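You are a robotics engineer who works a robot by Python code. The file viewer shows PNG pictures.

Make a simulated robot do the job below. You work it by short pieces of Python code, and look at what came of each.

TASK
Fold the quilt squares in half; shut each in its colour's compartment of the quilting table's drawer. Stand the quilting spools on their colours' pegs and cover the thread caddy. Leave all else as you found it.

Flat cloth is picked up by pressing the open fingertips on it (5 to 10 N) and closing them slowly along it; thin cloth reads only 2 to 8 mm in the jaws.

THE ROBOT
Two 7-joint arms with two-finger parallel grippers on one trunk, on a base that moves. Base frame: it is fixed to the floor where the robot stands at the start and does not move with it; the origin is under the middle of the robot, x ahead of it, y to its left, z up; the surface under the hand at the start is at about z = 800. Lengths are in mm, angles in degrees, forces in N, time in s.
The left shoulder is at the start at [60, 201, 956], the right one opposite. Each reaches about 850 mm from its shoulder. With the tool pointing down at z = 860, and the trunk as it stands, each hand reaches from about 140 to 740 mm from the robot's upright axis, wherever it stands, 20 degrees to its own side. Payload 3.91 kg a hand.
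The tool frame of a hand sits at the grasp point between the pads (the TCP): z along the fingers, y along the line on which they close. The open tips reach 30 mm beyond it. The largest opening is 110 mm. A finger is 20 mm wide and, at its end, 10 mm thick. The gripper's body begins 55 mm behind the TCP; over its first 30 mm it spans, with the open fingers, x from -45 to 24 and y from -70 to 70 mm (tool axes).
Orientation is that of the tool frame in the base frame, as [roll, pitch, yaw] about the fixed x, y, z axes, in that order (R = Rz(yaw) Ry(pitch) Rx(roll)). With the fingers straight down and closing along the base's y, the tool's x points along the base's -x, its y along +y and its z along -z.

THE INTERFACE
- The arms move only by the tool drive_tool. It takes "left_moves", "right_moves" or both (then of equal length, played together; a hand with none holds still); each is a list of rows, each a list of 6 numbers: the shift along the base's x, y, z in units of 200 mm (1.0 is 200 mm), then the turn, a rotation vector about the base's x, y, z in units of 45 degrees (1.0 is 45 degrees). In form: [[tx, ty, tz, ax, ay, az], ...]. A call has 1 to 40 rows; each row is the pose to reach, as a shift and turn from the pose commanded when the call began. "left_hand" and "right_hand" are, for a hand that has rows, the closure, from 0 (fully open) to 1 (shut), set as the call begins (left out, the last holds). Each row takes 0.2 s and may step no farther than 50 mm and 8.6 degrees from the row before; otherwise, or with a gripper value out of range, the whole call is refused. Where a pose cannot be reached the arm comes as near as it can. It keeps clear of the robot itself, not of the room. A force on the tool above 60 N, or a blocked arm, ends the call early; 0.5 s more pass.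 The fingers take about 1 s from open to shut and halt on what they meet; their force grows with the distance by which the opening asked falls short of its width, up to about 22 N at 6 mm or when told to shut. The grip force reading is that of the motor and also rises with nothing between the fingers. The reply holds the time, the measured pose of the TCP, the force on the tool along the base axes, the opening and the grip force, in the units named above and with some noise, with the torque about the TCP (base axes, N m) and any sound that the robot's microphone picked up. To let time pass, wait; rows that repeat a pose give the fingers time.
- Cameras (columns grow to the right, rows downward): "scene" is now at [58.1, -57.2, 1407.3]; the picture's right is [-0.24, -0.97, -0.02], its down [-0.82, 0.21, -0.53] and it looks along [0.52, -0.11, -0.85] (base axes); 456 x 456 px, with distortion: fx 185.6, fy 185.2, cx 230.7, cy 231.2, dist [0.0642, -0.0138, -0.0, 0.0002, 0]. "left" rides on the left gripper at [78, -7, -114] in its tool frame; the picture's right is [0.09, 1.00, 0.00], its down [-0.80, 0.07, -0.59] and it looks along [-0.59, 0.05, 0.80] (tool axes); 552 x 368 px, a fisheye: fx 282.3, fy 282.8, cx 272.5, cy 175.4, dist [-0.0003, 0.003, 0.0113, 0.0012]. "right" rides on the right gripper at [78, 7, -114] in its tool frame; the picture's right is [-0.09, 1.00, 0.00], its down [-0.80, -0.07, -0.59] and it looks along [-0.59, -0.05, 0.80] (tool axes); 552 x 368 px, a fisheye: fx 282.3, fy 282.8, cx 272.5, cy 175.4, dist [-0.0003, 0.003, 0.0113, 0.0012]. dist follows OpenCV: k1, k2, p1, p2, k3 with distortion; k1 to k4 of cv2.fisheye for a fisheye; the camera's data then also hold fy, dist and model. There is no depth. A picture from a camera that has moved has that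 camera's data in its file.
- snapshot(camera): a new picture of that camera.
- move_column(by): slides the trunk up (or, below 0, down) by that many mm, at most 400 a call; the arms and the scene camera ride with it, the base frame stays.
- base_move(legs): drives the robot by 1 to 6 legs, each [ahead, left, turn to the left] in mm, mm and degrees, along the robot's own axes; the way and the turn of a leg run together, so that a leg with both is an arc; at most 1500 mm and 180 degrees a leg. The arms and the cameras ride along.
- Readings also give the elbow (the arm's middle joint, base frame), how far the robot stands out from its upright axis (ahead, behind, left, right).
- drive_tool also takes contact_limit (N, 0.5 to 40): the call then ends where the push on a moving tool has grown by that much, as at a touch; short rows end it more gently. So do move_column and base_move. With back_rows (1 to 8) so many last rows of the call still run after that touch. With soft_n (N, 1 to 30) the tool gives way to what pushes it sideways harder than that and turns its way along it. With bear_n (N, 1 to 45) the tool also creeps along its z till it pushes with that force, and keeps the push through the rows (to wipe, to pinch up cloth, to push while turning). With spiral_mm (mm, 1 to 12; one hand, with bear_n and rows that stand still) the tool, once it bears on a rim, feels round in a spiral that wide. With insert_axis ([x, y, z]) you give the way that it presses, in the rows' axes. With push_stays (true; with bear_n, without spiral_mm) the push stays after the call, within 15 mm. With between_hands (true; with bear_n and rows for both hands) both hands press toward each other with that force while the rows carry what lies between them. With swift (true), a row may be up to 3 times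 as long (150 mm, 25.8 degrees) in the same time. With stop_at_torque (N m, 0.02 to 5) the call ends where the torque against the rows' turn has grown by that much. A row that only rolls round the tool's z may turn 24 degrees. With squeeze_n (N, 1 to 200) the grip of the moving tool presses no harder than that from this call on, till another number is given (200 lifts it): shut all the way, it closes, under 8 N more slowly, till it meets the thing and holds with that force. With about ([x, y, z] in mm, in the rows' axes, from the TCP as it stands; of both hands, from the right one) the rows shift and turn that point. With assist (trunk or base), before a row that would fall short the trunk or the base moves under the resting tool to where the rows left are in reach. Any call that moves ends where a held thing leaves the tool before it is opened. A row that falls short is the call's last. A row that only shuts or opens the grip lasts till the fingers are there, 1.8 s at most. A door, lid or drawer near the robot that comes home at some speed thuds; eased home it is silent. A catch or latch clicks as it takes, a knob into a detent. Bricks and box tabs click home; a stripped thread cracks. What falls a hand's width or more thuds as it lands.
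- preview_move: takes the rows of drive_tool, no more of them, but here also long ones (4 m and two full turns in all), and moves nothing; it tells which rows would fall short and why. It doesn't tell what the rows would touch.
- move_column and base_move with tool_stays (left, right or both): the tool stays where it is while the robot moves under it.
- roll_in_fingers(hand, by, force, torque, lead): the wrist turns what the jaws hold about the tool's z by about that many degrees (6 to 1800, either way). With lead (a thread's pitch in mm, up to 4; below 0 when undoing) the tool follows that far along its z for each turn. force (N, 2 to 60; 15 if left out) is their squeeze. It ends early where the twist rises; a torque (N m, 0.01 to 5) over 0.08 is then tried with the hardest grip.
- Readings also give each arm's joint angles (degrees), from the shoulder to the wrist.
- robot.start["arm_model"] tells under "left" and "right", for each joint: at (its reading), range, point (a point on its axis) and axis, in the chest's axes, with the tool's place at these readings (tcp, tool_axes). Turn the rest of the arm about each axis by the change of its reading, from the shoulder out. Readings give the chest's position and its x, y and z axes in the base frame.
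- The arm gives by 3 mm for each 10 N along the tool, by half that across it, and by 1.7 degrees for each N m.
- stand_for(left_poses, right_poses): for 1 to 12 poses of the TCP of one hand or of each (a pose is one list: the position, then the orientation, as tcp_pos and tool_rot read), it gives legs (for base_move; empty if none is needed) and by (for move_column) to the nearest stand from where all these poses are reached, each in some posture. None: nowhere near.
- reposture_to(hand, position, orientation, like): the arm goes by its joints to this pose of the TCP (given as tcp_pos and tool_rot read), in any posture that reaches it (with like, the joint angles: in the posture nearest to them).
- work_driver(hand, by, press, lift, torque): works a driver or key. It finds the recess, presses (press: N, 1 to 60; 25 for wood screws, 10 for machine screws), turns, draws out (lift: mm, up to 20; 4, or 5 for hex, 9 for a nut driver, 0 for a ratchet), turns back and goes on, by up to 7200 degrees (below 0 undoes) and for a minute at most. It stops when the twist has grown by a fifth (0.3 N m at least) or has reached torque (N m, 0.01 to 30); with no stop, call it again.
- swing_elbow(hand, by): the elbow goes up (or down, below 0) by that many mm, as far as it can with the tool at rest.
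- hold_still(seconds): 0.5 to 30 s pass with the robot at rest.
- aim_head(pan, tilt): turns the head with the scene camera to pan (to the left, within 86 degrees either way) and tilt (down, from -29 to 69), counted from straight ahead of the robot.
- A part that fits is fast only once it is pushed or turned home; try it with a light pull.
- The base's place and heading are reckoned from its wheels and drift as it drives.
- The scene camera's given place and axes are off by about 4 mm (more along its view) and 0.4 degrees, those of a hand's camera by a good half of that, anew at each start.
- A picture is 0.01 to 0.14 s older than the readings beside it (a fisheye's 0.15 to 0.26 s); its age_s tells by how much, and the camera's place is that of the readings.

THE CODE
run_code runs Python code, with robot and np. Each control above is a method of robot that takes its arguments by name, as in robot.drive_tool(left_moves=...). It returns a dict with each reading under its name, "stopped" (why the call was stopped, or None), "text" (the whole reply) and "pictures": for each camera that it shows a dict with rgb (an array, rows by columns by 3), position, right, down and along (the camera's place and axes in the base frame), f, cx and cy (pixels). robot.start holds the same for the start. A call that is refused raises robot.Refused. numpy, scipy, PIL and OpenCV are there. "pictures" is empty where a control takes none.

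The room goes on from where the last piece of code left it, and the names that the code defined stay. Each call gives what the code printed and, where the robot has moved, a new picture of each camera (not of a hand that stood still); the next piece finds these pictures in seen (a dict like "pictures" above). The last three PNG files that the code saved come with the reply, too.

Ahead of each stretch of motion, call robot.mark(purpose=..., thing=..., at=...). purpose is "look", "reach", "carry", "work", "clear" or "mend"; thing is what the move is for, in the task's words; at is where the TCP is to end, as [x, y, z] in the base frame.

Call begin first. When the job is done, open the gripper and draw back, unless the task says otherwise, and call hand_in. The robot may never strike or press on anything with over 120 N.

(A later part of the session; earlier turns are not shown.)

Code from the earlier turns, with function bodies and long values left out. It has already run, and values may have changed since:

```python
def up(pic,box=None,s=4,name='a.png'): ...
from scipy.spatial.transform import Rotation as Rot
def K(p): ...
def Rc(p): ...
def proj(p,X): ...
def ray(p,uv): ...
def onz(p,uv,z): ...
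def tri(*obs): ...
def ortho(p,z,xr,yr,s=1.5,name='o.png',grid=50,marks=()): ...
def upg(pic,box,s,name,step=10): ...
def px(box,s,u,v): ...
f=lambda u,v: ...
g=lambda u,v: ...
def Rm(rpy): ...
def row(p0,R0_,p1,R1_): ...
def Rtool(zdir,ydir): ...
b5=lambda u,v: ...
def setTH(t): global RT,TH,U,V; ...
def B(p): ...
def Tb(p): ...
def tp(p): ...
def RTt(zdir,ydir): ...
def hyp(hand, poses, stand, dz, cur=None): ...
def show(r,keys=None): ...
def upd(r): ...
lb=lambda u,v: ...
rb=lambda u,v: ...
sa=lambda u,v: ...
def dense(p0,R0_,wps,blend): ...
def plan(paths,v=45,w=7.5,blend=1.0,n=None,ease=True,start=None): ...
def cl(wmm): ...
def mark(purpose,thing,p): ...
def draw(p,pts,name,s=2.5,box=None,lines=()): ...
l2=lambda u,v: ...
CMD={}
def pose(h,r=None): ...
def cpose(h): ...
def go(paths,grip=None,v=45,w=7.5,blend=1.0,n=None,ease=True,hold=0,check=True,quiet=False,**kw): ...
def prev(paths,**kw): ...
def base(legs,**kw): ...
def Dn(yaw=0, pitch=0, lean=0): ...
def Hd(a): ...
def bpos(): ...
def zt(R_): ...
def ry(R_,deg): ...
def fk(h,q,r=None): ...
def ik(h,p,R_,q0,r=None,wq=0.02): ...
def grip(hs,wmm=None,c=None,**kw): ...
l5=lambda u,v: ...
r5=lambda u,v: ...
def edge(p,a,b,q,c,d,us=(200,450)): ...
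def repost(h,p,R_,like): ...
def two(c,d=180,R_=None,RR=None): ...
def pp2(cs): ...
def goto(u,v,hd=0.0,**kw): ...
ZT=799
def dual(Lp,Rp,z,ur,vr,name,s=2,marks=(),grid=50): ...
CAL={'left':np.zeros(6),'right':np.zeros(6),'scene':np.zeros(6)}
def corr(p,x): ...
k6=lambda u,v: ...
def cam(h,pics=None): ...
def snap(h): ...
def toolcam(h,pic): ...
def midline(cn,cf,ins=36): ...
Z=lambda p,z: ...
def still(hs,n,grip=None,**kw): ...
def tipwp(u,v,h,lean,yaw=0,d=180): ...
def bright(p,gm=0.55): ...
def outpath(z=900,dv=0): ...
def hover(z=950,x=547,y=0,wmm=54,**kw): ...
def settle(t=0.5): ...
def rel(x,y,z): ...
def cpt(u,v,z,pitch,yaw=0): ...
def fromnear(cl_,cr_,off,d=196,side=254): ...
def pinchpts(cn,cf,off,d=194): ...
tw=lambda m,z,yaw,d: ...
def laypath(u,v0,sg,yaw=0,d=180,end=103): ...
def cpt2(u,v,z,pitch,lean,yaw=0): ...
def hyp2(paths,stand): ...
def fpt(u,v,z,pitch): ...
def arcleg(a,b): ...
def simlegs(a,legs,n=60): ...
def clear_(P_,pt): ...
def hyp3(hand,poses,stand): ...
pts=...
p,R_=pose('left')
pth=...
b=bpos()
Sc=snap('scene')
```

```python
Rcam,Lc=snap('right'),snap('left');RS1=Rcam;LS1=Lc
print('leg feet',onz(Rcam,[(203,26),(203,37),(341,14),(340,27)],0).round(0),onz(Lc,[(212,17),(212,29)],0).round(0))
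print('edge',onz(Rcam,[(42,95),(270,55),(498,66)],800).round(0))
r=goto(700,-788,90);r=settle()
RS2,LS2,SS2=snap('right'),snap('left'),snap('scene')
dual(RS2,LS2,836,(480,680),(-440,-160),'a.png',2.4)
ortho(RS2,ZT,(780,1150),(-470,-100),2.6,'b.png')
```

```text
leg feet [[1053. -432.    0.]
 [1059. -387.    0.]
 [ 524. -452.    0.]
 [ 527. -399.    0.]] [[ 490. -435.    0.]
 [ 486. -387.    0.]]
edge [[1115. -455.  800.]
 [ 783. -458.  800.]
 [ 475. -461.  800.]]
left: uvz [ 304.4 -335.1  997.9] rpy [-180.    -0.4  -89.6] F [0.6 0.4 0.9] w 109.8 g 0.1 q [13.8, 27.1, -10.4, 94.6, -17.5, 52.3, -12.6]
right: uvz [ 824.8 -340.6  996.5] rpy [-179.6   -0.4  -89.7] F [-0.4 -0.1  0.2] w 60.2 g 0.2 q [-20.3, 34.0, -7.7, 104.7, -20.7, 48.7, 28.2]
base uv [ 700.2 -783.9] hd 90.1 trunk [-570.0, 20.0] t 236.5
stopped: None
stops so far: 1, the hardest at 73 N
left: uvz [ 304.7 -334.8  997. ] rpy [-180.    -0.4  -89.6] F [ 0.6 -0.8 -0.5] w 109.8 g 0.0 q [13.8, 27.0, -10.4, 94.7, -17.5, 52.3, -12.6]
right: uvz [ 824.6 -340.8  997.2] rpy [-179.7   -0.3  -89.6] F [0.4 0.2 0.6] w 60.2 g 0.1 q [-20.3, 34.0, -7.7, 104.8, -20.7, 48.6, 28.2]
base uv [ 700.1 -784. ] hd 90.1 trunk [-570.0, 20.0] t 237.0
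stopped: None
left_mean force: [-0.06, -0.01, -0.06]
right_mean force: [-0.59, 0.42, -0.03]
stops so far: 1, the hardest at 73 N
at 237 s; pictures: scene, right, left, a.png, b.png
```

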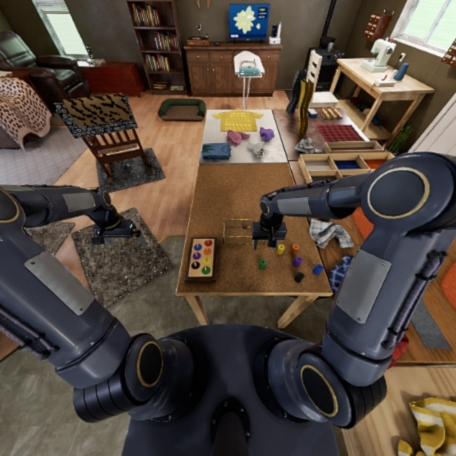

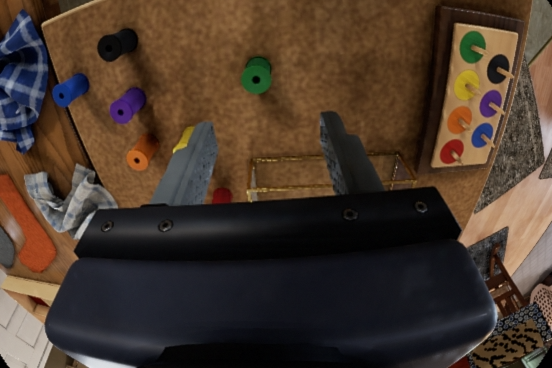

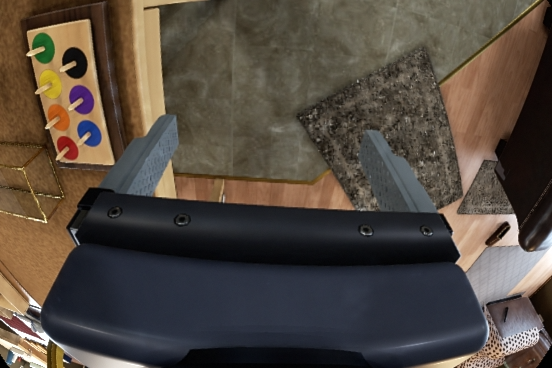

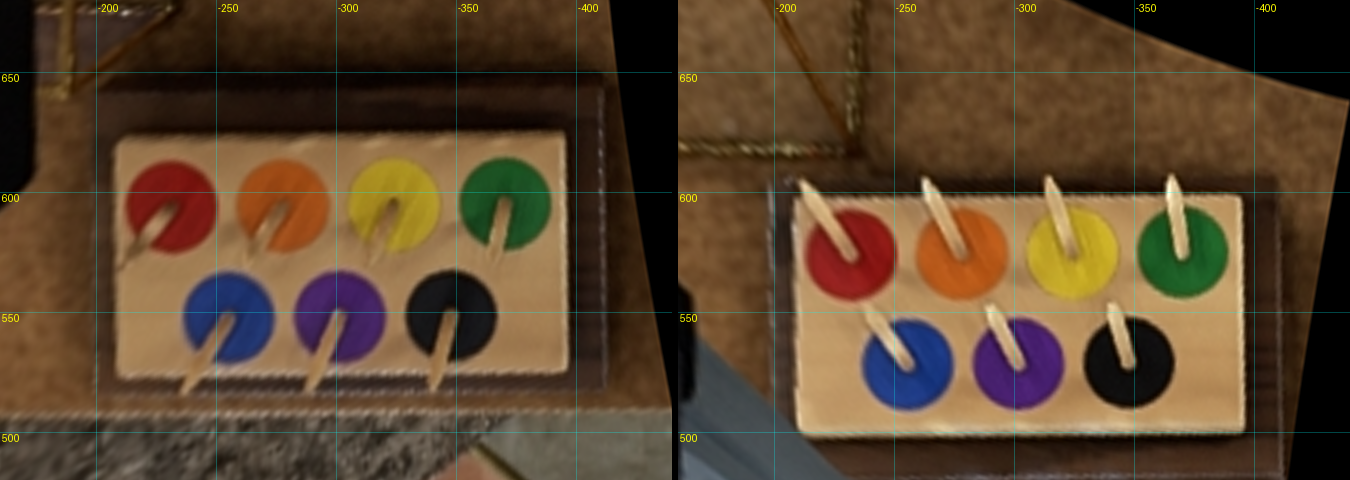

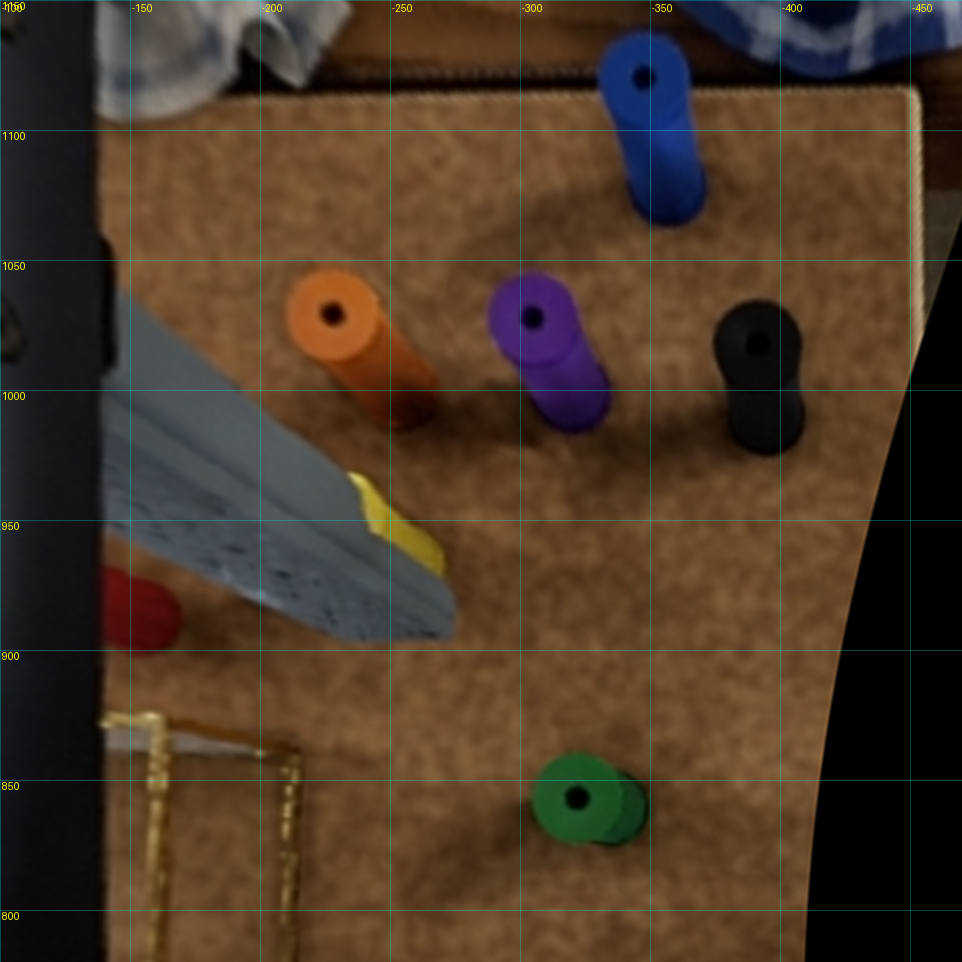

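```python
def o2w(x,y,z,ur,vr,s): return np.array([ur[1]-y/s,vr[1]-x/s,z])
def o2p(pic,x,y,z,ur,vr,s): return proj(pic,o2w(x,y,z,ur,vr,s))[0]
A_=(836,(480,680),(-440,-160),2.4)
disc={'red':((171,206),(851,254)),'orange':((283,205),(962,253)),'yellow':((394,204),(1073,252)),'green':((505,203),(1183,252)),'blue':((229,317),(908,364)),'purple':((340,317),(1019,363)),'black':((451,316),(1129,363))}
tips={'red':((118,268),(802,181)),'orange':((246,266),(925,179)),'yellow':((371,264),(1048,177)),'green':((495,263),(1171,175)),'blue':((183,393),(864,306)),'purple':((308,392),(989,305)),'black':((433,390),(1112,303))}
PEG={}
for k in disc:
    X,e=tri((RS2,o2p(RS2,*disc[k][0],*A_)),(LS2,o2p(LS2,disc[k][1][0]-678,disc[k][1][1],*A_)))
    Y,e2=tri((RS2,o2p(RS2,*tips[k][0],*A_)),(LS2,o2p(LS2,tips[k][1][0]-678,tips[k][1][1],*A_)))
    PEG[k]=X;print(k,X,e,Y)
B_=(ZT,(780,1150),(-470,-100),2.6)
hole={'green':(577,797),'orange':(333,314),'purple':(532,317),'black':(758,343),'blue':(644,77)}
basec={'green':(609,808),'orange':(401,391),'purple':(572,394),'black':(765,416),'blue':(667,187)}
for k in hole:
    b0=o2w(*basec[k],*B_);uv=o2p(RS2,*hole[k],*B_)
    print(k,b0.round(1),[onz(RS2,uv,z)[0].round(1) for z in (842,846)])
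up(RS2,(220,40,300,110),12,'a.png');up(RS2,(40,15,180,180),7,'b.png');up(LS2,(15,20,115,175),7,'c.png')
```

```text
red [ 585.3 -224.2  824.6] [array([-0. , -0.3]), array([-0. ,  0.3])] [ 585.3 -224.   854.6]
orange [ 585.6 -272.6  824.5] [array([-0. , -0.2]), array([-0. ,  0.2])] [ 585.6 -272.8  854.6]
yellow [ 586.  -320.7  824.6] [array([ 0. , -0.2]), array([0. , 0.2])] [ 586.3 -321.   854.6]
green [ 586.2 -368.6  824.3] [array([ 0. , -0.1]), array([0., 0.])] [ 586.8 -369.1  854.8]
blue [ 537.3 -249.3  824.8] [array([-0. , -0.2]), array([-0. ,  0.2])] [ 536.4 -248.7  854.6]
purple [ 537.5 -297.5  825. ] [array([ 0. , -0.2]), array([-0. ,  0.2])] [ 536.8 -297.3  854.6]
black [ 537.6 -345.3  824.8] [array([ 0., -0.]), array([0., 0.])] [ 537.4 -345.5  854.6]
green [ 839.2 -334.2  799. ] [array([ 839.6, -334.6,  842. ]), array([ 839.2, -335.7,  846. ])]
orange [ 999.6 -254.2  799. ] [array([1000.1, -253.5,  842. ]), array([ 997.4, -255.9,  846. ])]
purple [ 998.5 -320.   799. ] [array([ 999.1, -319.6,  842. ]), array([ 996.4, -321. ,  846. ])]
black [ 990.  -394.2  799. ] [array([ 990.4, -394.7,  842. ]), array([ 987.9, -395. ,  846. ])]
blue [1078.1 -356.5  799. ] [array([1078.8, -356.8,  842. ]), array([1074.9, -357.7,  846. ])]
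at 237 s; pictures: a.png, b.png, c.png
```

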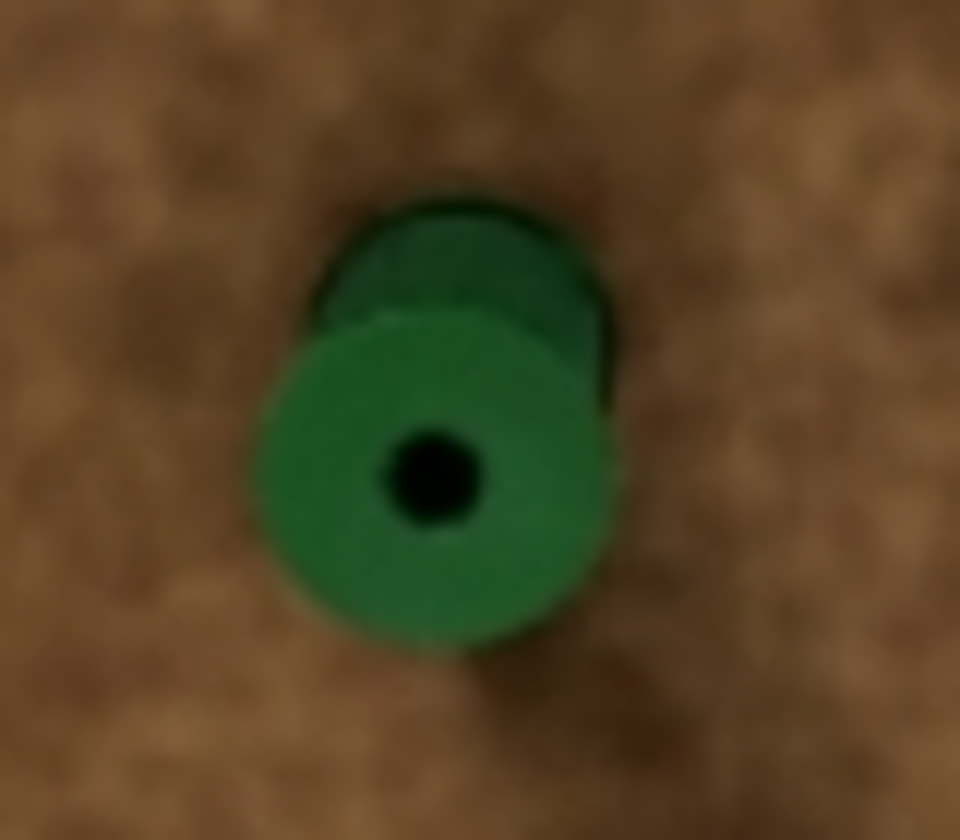

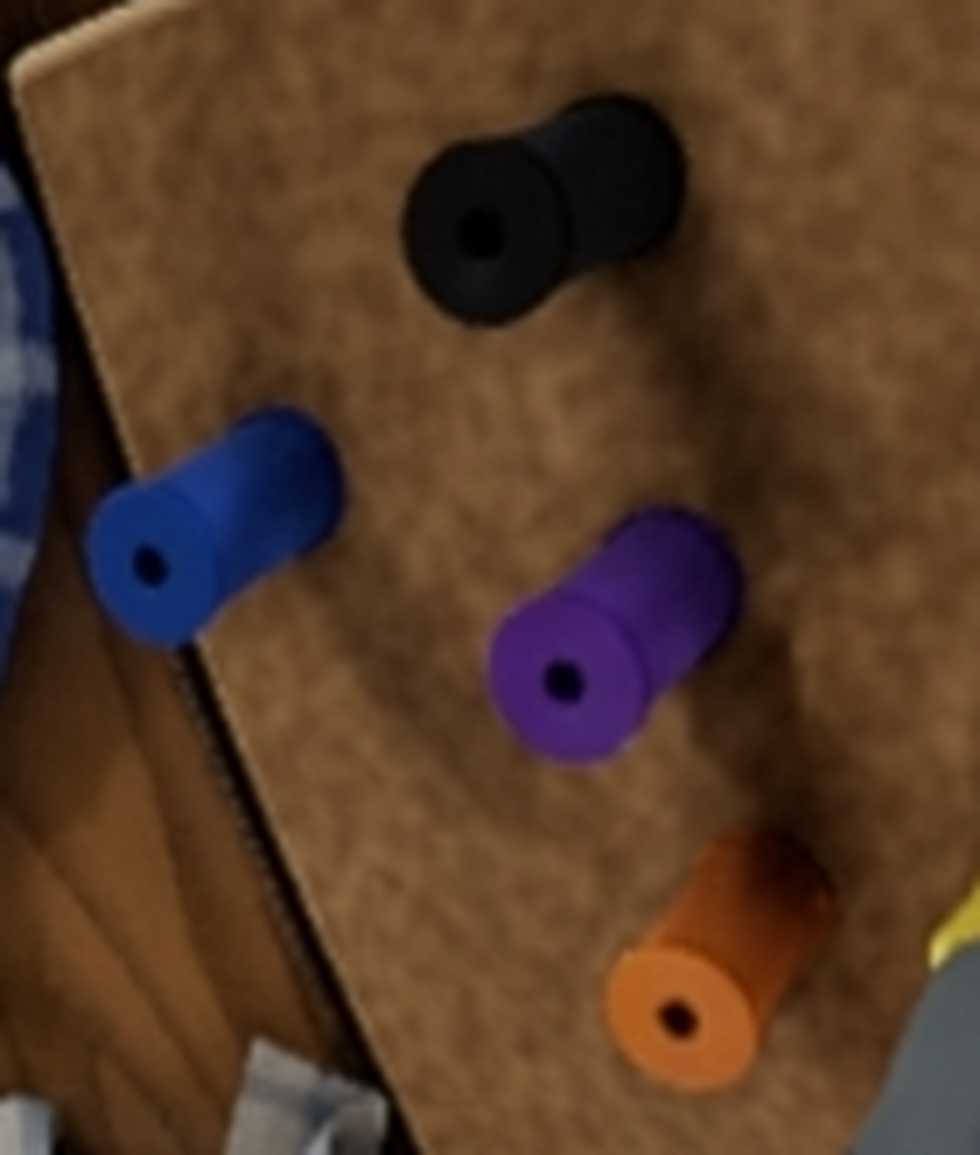

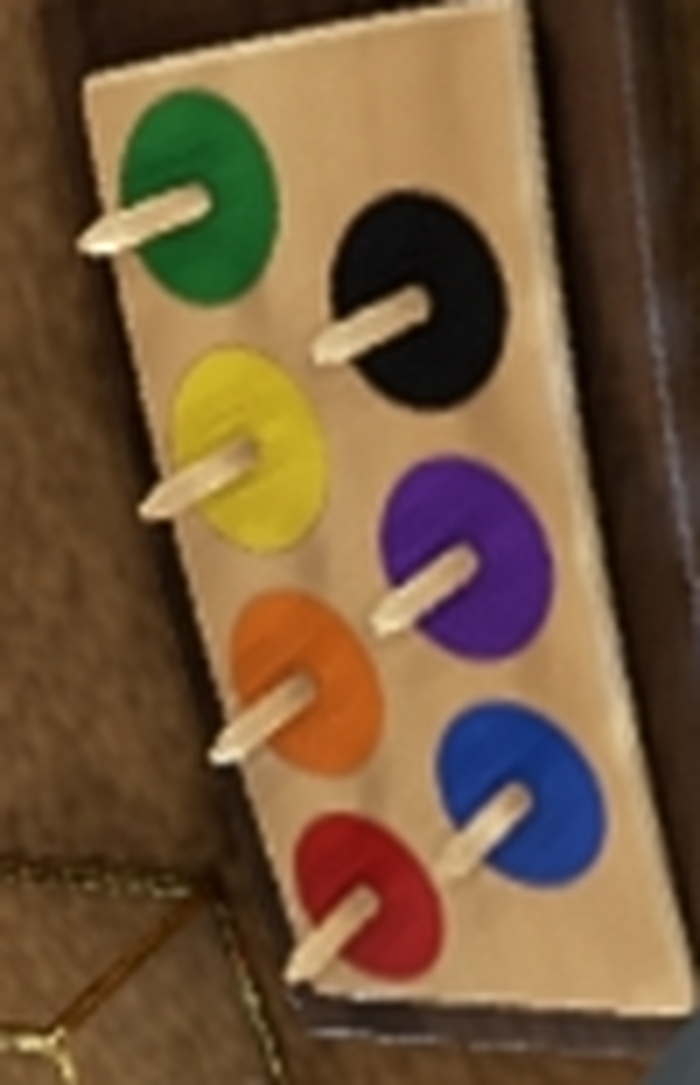

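```python
from scipy.ndimage import map_coordinates
def samp(pic,X,gm=0.6):
    if '_g' not in pic: pic['_g']=(np.asarray(pic['rgb'])/255.)**gm
    uv=proj(pic,X.reshape(-1,3));g_=pic['_g']
    c=np.stack([map_coordinates(g_[:,:,k],[uv[:,1],uv[:,0]],order=1,mode='nearest') for k in range(3)],-1)
    return c.reshape(X.shape[:-1]+(3,)),((uv[:,0]>1)&(uv[:,0]<550)&(uv[:,1]>1)&(uv[:,1]<200)).reshape(X.shape[:-1])
ANG=np.linspace(0,2*np.pi,48,endpoint=False);RING=np.c_[np.cos(ANG),np.sin(ANG),0*ANG]
def ringscore(pic,C,r,dr,cap=0.5,dark=False):
    a,ok=samp(pic,C[...,None,:]+RING*(r-dr));b_,ok2=samp(pic,C[...,None,:]+RING*(r+dr))
    d=(b_-a).sum(-1) if dark else np.abs(a-b_).sum(-1)
    return (np.minimum(d,cap)*ok*ok2).mean(-1)
def search(fn,c0,z,span,step=0.5):
    best=np.array([c0[0],c0[1],z],float)
    for sp,stp in ((span,max(step,span/12)),(1.2,0.15)):
        g_=np.arange(-sp,sp+1e-6,stp);C=best+np.stack(np.meshgrid(g_,g_,[0.],indexing='ij'),-1).reshape(-1,3)
        s_=fn(C);best=C[np.argmax(s_)]
    return best,float(s_.max())
def findtop(pic,c0,z,span=8):
    return search(lambda C:ringscore(pic,C,4.1,1.1,1.0,True)+0.5*ringscore(pic,C,14.8,0.8),c0,z,span)
SP={'green':(839.5,-334.5),'orange':(1000,-253.6),'purple':(999,-319.7),'black':(990.3,-394.6),'blue':(1078.6,-356.8),'yellow':(930,-256),'red':(914,-153)}
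for k in ('green','black','blue'): print(k,findtop(RS2,SP[k],842))
D90=Dn(90);ZG=848
CMD.clear()
mark('reach','green quilting spool',Z(SP['green'],ZG))
r=go({'right':[(Z(SP['green'],892),D90)]},grip={'right':cl(48)},v=35,hold=1);CMD.clear()
Rcam=snap('right');c,s_=findtop(Rcam,SP['green'],842);print(c,s_)
ortho(Rcam,842,(790,890),(-390,-280),6,'a.png',10,marks=[c])
```

```text
green (array([ 839.35, -334.65,  842.  ]), 0.9447139106005084)
black (array([ 990.15, -394.6 ,  842.  ]), 0.5440952267524729)
blue (array([1078.6, -356.8,  842. ]), 0.6663035275108374)
left: uvz [ 304.8 -335.   997. ] rpy [-180.    -0.4  -89.6] F [-0.1  0.5  0.4] w 109.8 g 0.1 q [13.8, 27.0, -10.4, 94.7, -17.5, 52.3, -12.6]
right: uvz [ 841.2 -335.5  893.1] rpy [ 1.80e+02 -1.00e-01 -9.01e+01] F [-0.9  0.1  0.3] w 48.2 g 0.1 q [-14.8, 47.2, -10.5, 106.0, -23.3, 32.1, 28.0]
base uv [ 700.1 -784.1] hd 90.1 trunk [-570.0, 20.0] t 239.2
stopped: None
right joints allow a turn about the tool's z of: [210.0, -230.0]
stops so far: 1, the hardest at 73 N
[ 840.46666667 -334.35        842.        ] 1.0615028446601003
at 239 s; pictures: scene, right, a.png
```

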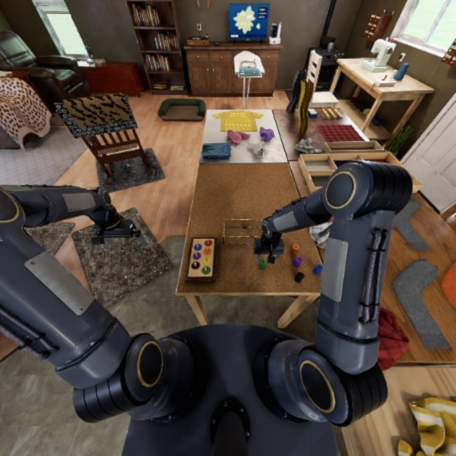

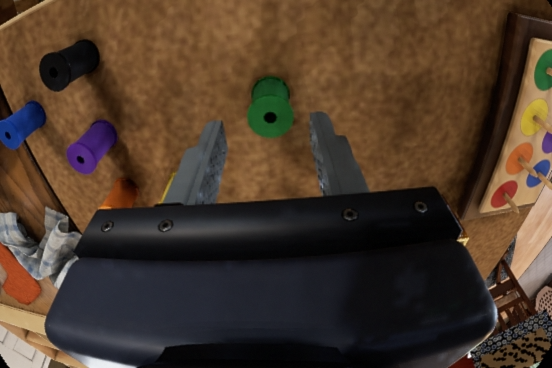

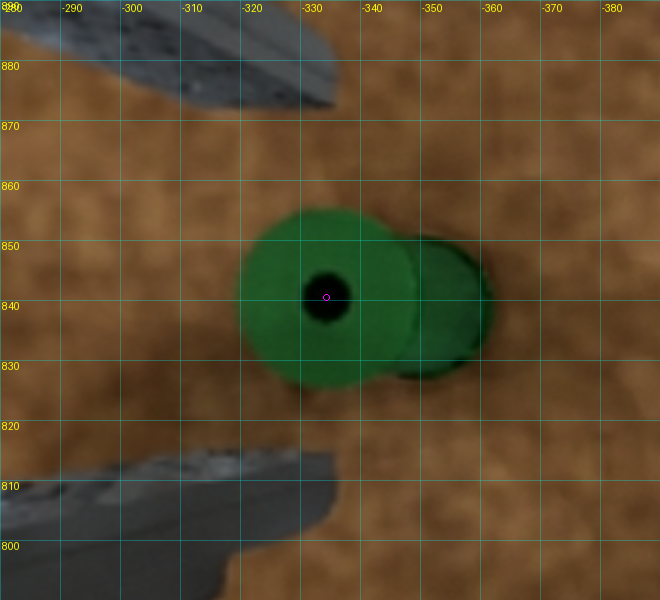

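```python
def tcp_by_cam(pic,h='right'):
    tc=corr(toolcam(h,pic),CAL[h]);Rw=Rc(pic).T@Rc(tc)
    return np.asarray(pic['position'])-Rw@tc['position'],Rot.from_matrix(Rw)
def shift(h,ds,**kw):
    p,R_=pose(h);CMD.clear();r=go({h:[(p+np.array(d,float),R_) for d in ds]},**kw);CMD.clear();return r
def take(k,c,Rcam):
    t,_=tcp_by_cam(Rcam);d=np.array([c[0]-t[0],c[1]-t[1],ZG-t[2]])
    r=shift('right',[[d[0],d[1],-12],d],v=22,quiet=True)
    assert r['stopped'] is None and np.linalg.norm(r['right_contact_force'])<4,r['text']
    r=grip('right',c=1)
    assert 25<r['right_width']<33,r['right_width']
    pic=snap('right');t,Rt=tcp_by_cam(pic);c2,s_=findtop(pic,t,842,5)
    off=Rt.inv().apply(c2-t);print('in hand',off.round(1),round(s_,2));return off
def carry(k,off,zlift=925,via=None):
    p,_=pose('right');tgt=np.array([PEG[k][0],PEG[k][1],0])-Z(D90.apply(off),0)
    mark('carry',k+' quilting spool',Z(tgt,874))
    CMD.clear()
    wp=[(Z(p,zlift-15),D90)]+([(np.array(via,float),D90)] if via else [(Z(p*0.8+0.2*tgt,zlift+6),D90)])+[(Z(p*0.12+0.88*tgt,zlift+6),D90),(Z(tgt,916),D90)]
    r=go({'right':wp},v=40,hold=2);CMD.clear();return r
PAT={k:np.array([PEG[k][0],PEG[k][1],824.7]) for k in PEG}
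def aim(k,off,free,name='a.png'):
    pic=snap('right');t,Rt=tcp_by_cam(pic)
    top,s1=findtop(pic,t+Rt.apply(off),(t+Rt.apply(off))[2],4)
    ds={}
    for j in free:
        c,s_=search(lambda C:ringscore(pic,C,19.0,1.0,0.35),PAT[j],824.7,6);ds[j]=((c-PAT[j])[:2].round(1),round(s_,2))
    C0=np.array([PAT[j] for j in free])
    c,s2=search(lambda C:sum(ringscore(pic,C+q,19.0,1.0,0.35) for q in (C0-PAT[k])),PAT[k],824.7,6)
    bot=top+Rt.apply([0,0,42]);print('top',top.round(1),round(s1,2),'bottom',bot.round(1),'peg',c.round(1),ds)
    ortho(pic,824.7,(490,640),(-410,-185),4.5,name,25,marks=[c+q for q in (C0-PAT[k])])
    return c,bot,top
offG=take('green',c,Rcam)
r=carry('green',offG)
FREE=list(PEG)
pg,bot,top=aim('green',offG,FREE)
up(snap('left'),(0,0,140,180),6,'b.png')
```

```text
left: uvz [ 304.6 -335.   997. ] rpy [-180.    -0.4  -89.6] F [-0.2  0.7 -0.6] w 109.8 g 0.1 q [13.8, 27.0, -10.4, 94.7, -17.5, 52.3, -12.6]
right: uvz [ 841.4 -335.3  848.3] rpy [-179.9   -0.3  -90.1] F [-0.4  0.2 -0.4] w 28.0 g 22.1 q [-13.5, 54.2, -11.8, 104.4, -24.0, 26.3, 28.6]
base uv [ 700.1 -784.1] hd 90.1 trunk [-570.0, 20.0] t 241.4
stopped: None
left_mean force: [-0.11, -0.26, 0.07]
right_mean force: [0.28, -0.27, 0.07]
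right joints allow a turn about the tool's z of: [210.0, -230.0]
stops so far: 1, the hardest at 73 N
in hand [-1.  -0.2  5.5] 1.08
left: uvz [ 304.5 -335.   996.9] rpy [-180.    -0.4  -89.6] F [-0.1 -0.4 -0.4] w 109.8 g 0.0 q [13.8, 27.0, -10.4, 94.7, -17.5, 52.3, -12.5]
right: uvz [ 585.2 -369.9  915.9] rpy [ 1.798e+02  1.000e-01 -8.970e+01] F [-0.6  0.9  0.5] w 28.0 g 22.2 q [-43.6, 62.4, -5.7, 87.0, -14.5, 44.5, 51.7]
base uv [ 700.1 -784.1] hd 90.1 trunk [-570.0, 20.0] t 244.0
stopped: None
left_mean force: [-0.36, 0.05, -0.11]
right_mean force: [-0.64, -0.15, -0.34]
right joints allow a turn about the tool's z of: [170.0, -250.0]
stops so far: 1, the hardest at 73 N
top [ 584.7 -367.2  910.4] 1.02 bottom [ 584.6 -367.1  868.4] peg [ 586.1 -369.8  824.7] {'red': (array([-7.2, -7.2]), 0.0), 'orange': (array([ 0.1, -0.8]), 0.14), 'yellow': (array([-2.9, -1.9]), 0.14), 'green': (array([ 1.2, -0.5]), 0.26), 'blue': (array([2. , 5.7]), 0.07), 'purple': (array([-0.5, -0.6]), 0.16), 'black': (array([ 1.8, -0.4]), 0.29)}
at 244 s; pictures: scene, right, a.png, b.png
```

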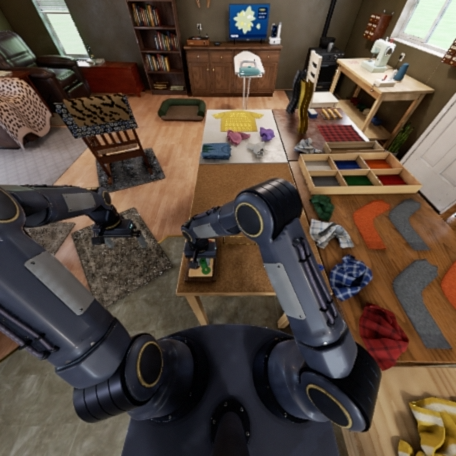

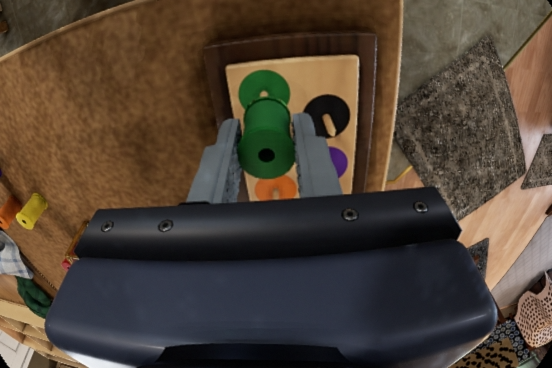

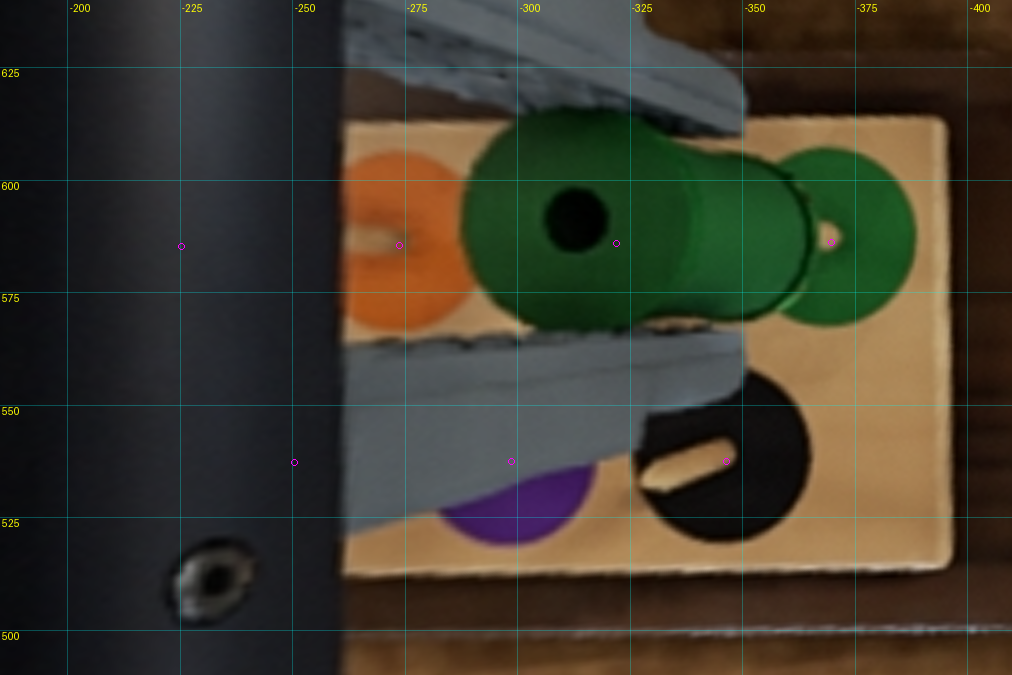

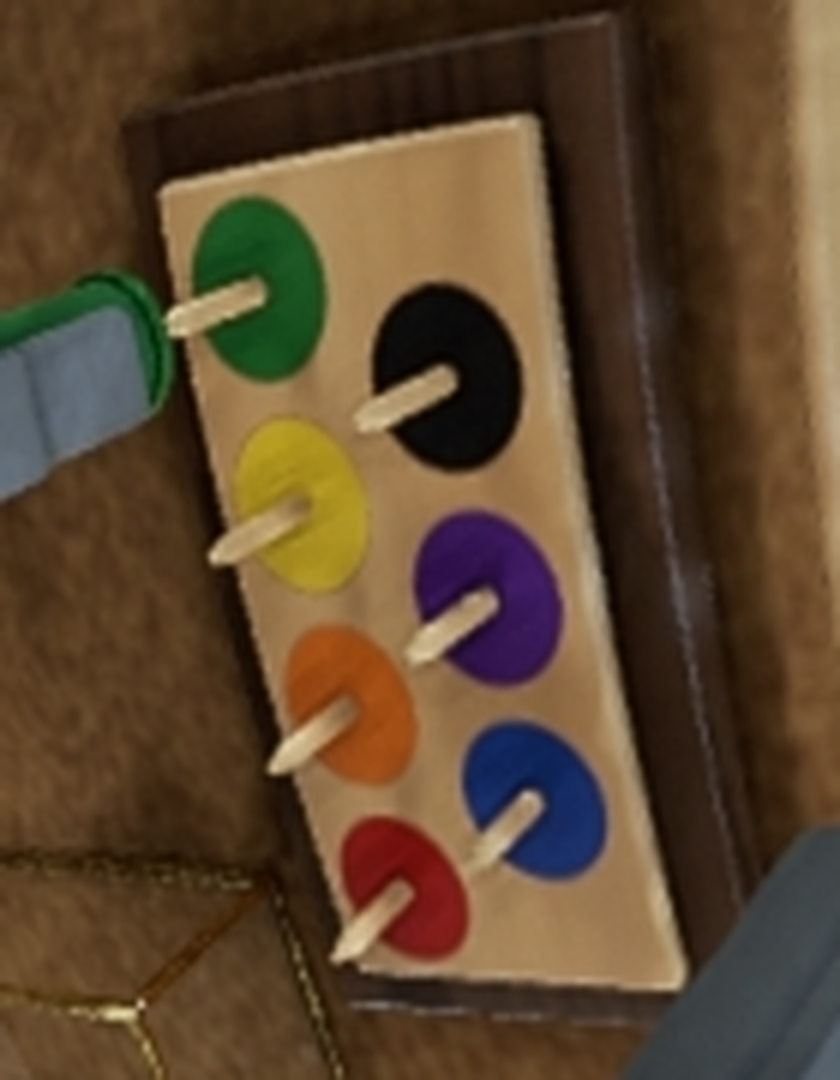

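```python
def arcscore(pic,C,r,dr,a0,a1):
    an=np.radians(np.linspace(a0,a1,40));Rg=np.c_[np.cos(an),np.sin(an),0*an]
    a,_=samp(pic,C[...,None,:]+Rg*(r-dr));b_,_=samp(pic,C[...,None,:]+Rg*(r+dr))
    return np.minimum(np.abs(a-b_).sum(-1),0.5).mean(-1)
def aim(k,off,free,name='a.png'):
    pic=snap('right');t,Rt=tcp_by_cam(pic)
    top,s1=findtop(pic,t+Rt.apply(off),(t+Rt.apply(off))[2],4)
    ds={}
    for j in free:
        c,s_=search(lambda C:arcscore(pic,C,19.8,0.7,-180,0) if j==k else ringscore(pic,C,19.8,0.7,0.35),PAT[j],824.7,5)
        if s_>0.2 or j==k: ds[j]=((c-PAT[j])[:2].round(1),round(s_,2))
        if j==k: pg=c
    bot=top+Rt.apply([0,0,42]);print('top',top.round(1),round(s1,2),'bottom',bot.round(1),'peg',pg.round(1),ds)
    cp=np.asarray(pic['position']);ring=[]
    for a in np.radians(np.arange(-180,1,20)):
        X=bot+15*np.array([np.cos(a),np.sin(a),0]);ring.append(cp+(X-cp)*(824.7-cp[2])/(X[2]-cp[2]))
        ring.append(pg+19.8*np.array([np.cos(a),np.sin(a),0]))
    ortho(bright(pic,.6),824.7,(PAT[k][0]-55,PAT[k][0]+45),(PAT[k][1]-40,PAT[k][1]+90),7,name,0,marks=ring+[pg])
    return pg,bot,top
pg,bot,top=aim('green',offG,FREE)
d=(pg-bot)[:2];print(d)
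def seat(d,z0):
    r=shift('right',[[d[0],d[1],-7]],v=8,hold=1,quiet=True)
    p,_=pose('right')
    r=shift('right',[[0,0,870.5-p[2]]],v=6,ease=False,contact_limit=6)
    return r
if np.abs(d).max()<4: r=seat(d,0)
up(snap('left'),(0,0,140,180),6,'b.png')
```

```text
top [ 584.9 -367.2  910.4] 1.0 bottom [ 584.7 -367.1  868.4] peg [ 587.1 -369.1  824.7] {'green': (array([ 0.9, -0.5]), 0.5), 'black': (array([ 1.5, -1. ]), 0.29)}
[ 2.31944505 -2.00869408]
left: uvz [ 304.5 -334.8  996.8] rpy [-180.    -0.4  -89.6] F [-0.4  0.8 -0.5] w 109.8 g 0.1 q [13.8, 27.0, -10.4, 94.7, -17.5, 52.3, -12.5]
right: uvz [ 587.5 -370.   873.2] rpy [179.8   0.3 -89.6] F [0.7 2.4 3.2] w 28.0 g 21.4 q [-42.1, 67.5, -5.7, 87.0, -16.3, 39.2, 52.9]
base uv [ 700.1 -784.1] hd 90.1 trunk [-570.0, 20.0] t 246.7
stopped: None
right joints allow a turn about the tool's z of: [170.0, -250.0]
stops so far: 1, the hardest at 73 N
at 247 s; pictures: scene, right, a.png, b.png
```

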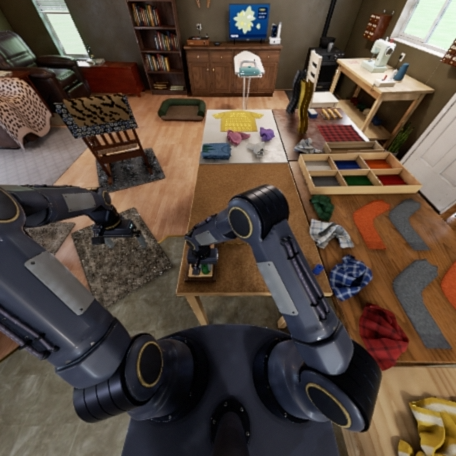

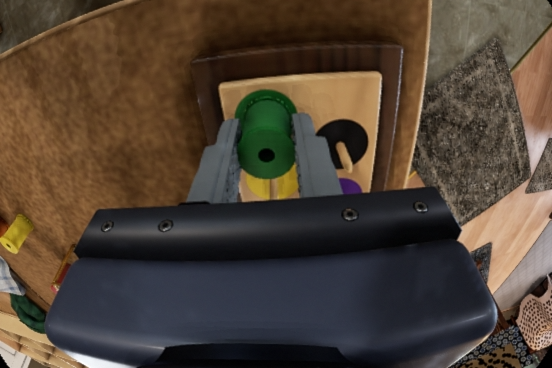

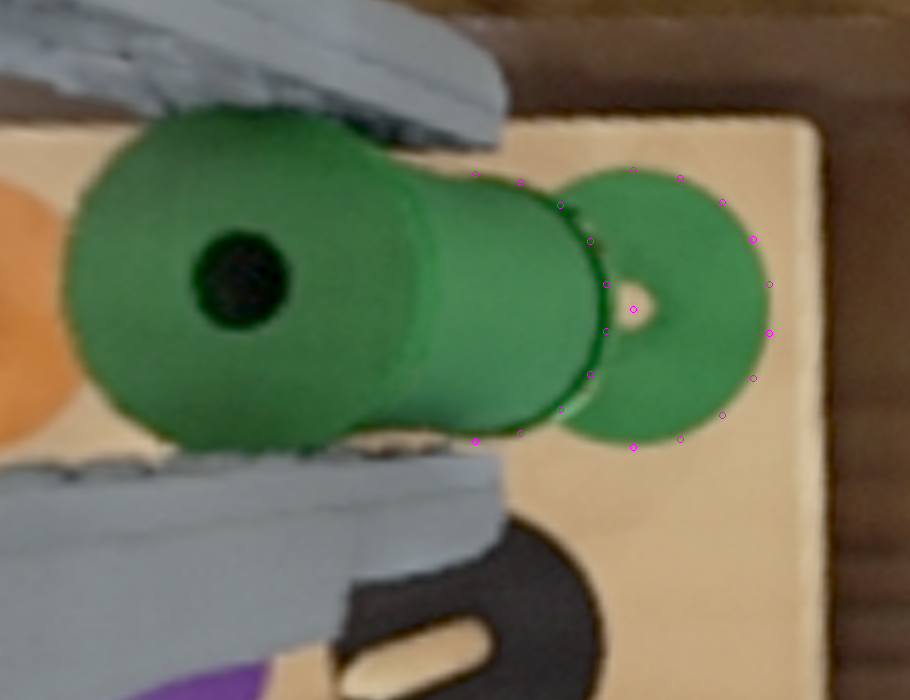

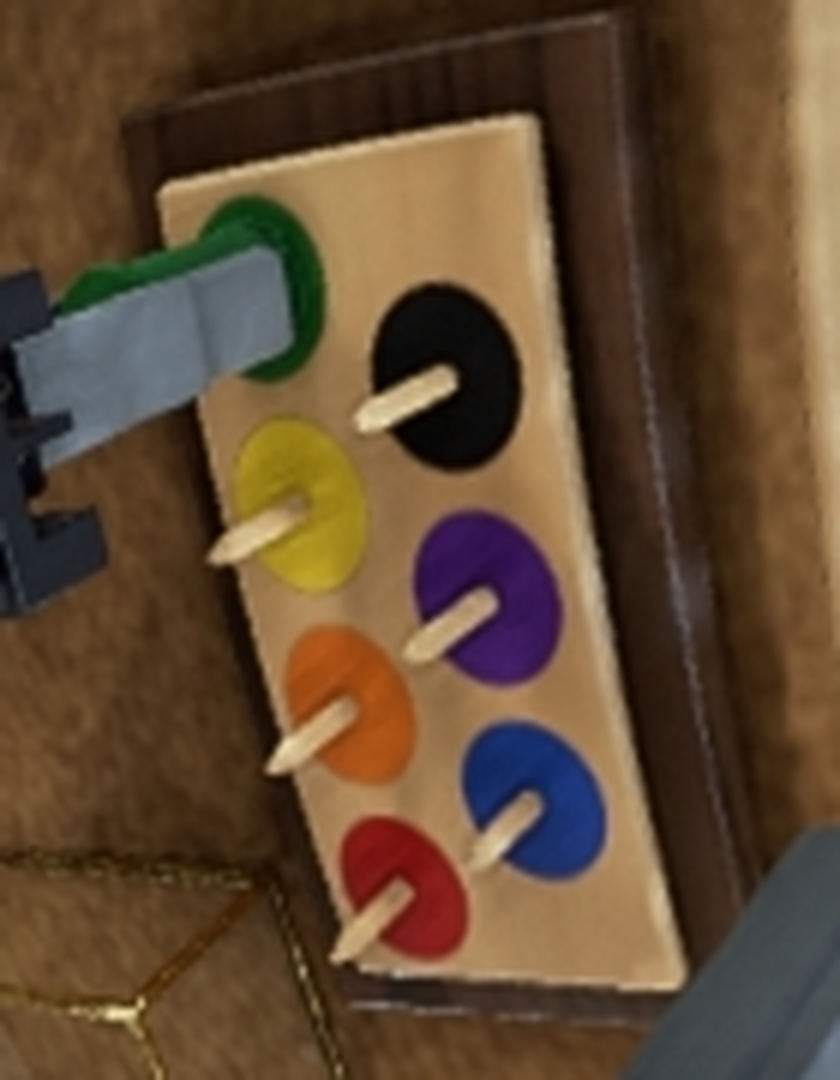

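```python
def release_to(k_old,k,yaw=90,zl=925,wopen=46):
    mark('clear',k_old+' quilting spool',Z(pose('right')[0],zl))
    r=grip('right',wopen);CMD.clear()
    assert r['stopped'] is None
    p,_=pose('right');tgt=Z(SP[k],0);Rk=Dn(yaw)
    mark('reach',k+' quilting spool',Z(tgt,ZG))
    r=go({'right':[(Z(p,zl),D90),(Z(p*0.2+0.8*tgt,zl),Rk),(Z(tgt,892),Rk)]},v=42,blend=0.8,hold=2);CMD.clear()
    pic=snap('right');c,s_=findtop(pic,SP[k],842);print(k,c.round(1),round(s_,2))
    ortho(bright(pic,.6),842,(c[0]-70,c[0]+70),(c[1]-60,c[1]+60),4,'c.png',10,marks=[c])
    return c,s_,pic
def cycle(k,c,pic,**kw):
    off=take(k,c,pic)
    r=carry(k,off,**kw);assert r['stopped'] is None and r['right_width']>25
    pg,bot,top=aim(k,off,FREE);d=(pg-bot)[:2];print('d',d.round(1))
    assert np.abs(d).max()<5
    r=seat(d+[-0.3,0.5],0)
    up(snap('left'),(0,0,140,180),5,'b.png');return r
FREE.remove('green')
c,s_,pic=release_to('green','black')
if s_>0.4: r=cycle('black',c,pic)
```

```text
left: uvz [ 304.3 -334.9  996.7] rpy [-180.    -0.4  -89.6] F [ 1.1  0.3 -0.4] w 109.8 g 0.0 q [13.8, 27.0, -10.4, 94.7, -17.5, 52.3, -12.5]
right: uvz [ 587.5 -370.1  873.6] rpy [179.9   0.2 -89.5] F [0.3 0.4 0.1] w 46.1 g 0.1 q [-42.0, 67.5, -5.6, 86.8, -16.2, 39.6, 52.8]
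base uv [ 700.1 -784.1] hd 90.1 trunk [-570.0, 20.0] t 247.8
stopped: None
left_mean force: [0.06, 0.28, 0.18]
right_mean force: [0.14, 0.2, 0.14]
right joints allow a turn about the tool's z of: [170.0, -260.0]
stops so far: 1, the hardest at 73 N
left: uvz [ 305.1 -334.8  997. ] rpy [-180.    -0.4  -89.6] F [ 0.4 -0.6 -0.7] w 109.8 g 0.0 q [13.8, 27.1, -10.4, 94.6, -17.5, 52.3, -12.6]
right: uvz [ 992.3 -398.   890.5] rpy [ 1.799e+02  1.000e-01 -9.010e+01] F [ 0.7 -0.7 -0.3] w 46.1 g 0.1 q [5.1, 35.2, -14.1, 117.3, -27.0, 24.8, 8.2]
base uv [ 700.1 -784.1] hd 90.1 trunk [-570.0, 20.0] t 250.9
stopped: None
left_mean force: [0.26, 0.0, -0.42]
right_mean force: [0.19, 0.12, -0.34]
right joints allow a turn about the tool's z of: [240.0, -210.0]
stops so far: 1, the hardest at 73 N
black [ 988.7 -393.4  842. ] 0.66
left: uvz [ 305.1 -334.8  997. ] rpy [-180.    -0.4  -89.6] F [0.4 0.5 0.8] w 109.8 g 0.0 q [13.8, 27.1, -10.4, 94.7, -17.5, 52.3, -12.6]
right: uvz [ 986. -393.  850.] rpy [ 1.80e+02 -1.00e-01 -9.02e+01] F [-0.5  0.9  0.6] w 27.0 g 22.4 q [5.1, 43.0, -15.6, 115.6, -27.7, 18.8, 10.2]
base uv [ 700.1 -784.1] hd 90.1 trunk [-570.0, 20.0] t 252.8
stopped: None
left_mean force: [0.08, 0.05, 0.05]
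right_mean force: [0.02, -0.16, 0.18]
right joints allow a turn about the tool's z of: [240.0, -220.0]
stops so far: 1, the hardest at 73 N
in hand [-0.  -0.2  8.5] 0.72
left: uvz [ 304.5 -334.9  996.8] rpy [-180.    -0.4  -89.6] F [0.3 0.1 0.1] w 109.8 g 0.1 q [13.7, 27.0, -10.4, 94.7, -17.5, 52.3, -12.5]
right: uvz [ 538.2 -345.8  913.9] rpy [180.    0.  -90.2] F [-0.3  0.2  0.7] w 27.0 g 22.4 q [-44.4, 69.3, -4.5, 73.7, -13.6, 51.4, 52.5]
base uv [ 700.1 -784.1] hd 90.1 trunk [-570.0, 20.0] t 256.2
stopped: None
left_mean force: [0.0, -0.33, 0.26]
right_mean force: [-0.23, 0.26, -0.42]
right joints allow a turn about the tool's z of: [160.0, -250.0]
stops so far: 1, the hardest at 73 N
top [ 540.2 -345.8  907.3] 0.62 bottom [ 540.2 -345.7  865.3] peg [ 539.6 -345.6  824.7] {'black': (array([ 2. , -0.3]), 0.5)}
d [-0.6  0.1]
left: uvz [ 304.3 -334.9  996.6] rpy [-180.    -0.4  -89.6] F [ 0.3 -0.1  1. ] w 109.8 g 0.1 q [13.8, 27.0, -10.4, 94.7, -17.5, 52.3, -12.5]
right: uvz [ 537.5 -344.9  875.8] rpy [179.9   0.  -90.3] F [0.8 0.6 0.4] w 27.0 g 21.7 q [-43.5, 73.9, -5.0, 72.5, -13.8, 47.8, 52.5]
base uv [ 700.1 -784.1] hd 90.2 trunk [-570.0, 20.0] t 259.0
stopped: stopped in row 6 (right hand): the force on the tool changed by as much as was asked; the commanded pose now lies on the row's line, as far along as the tool got
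right joints allow a turn about the tool's z of: [160.0, -250.0]
stops so far: 1, the hardest at 73 N
stopped in row 6 (right hand): the force on the tool changed by as much as was asked; the commanded pose now lies on the row's line, as far along as the tool got
at 259 s; pictures: scene, right, c.png, a.png, b.png
```

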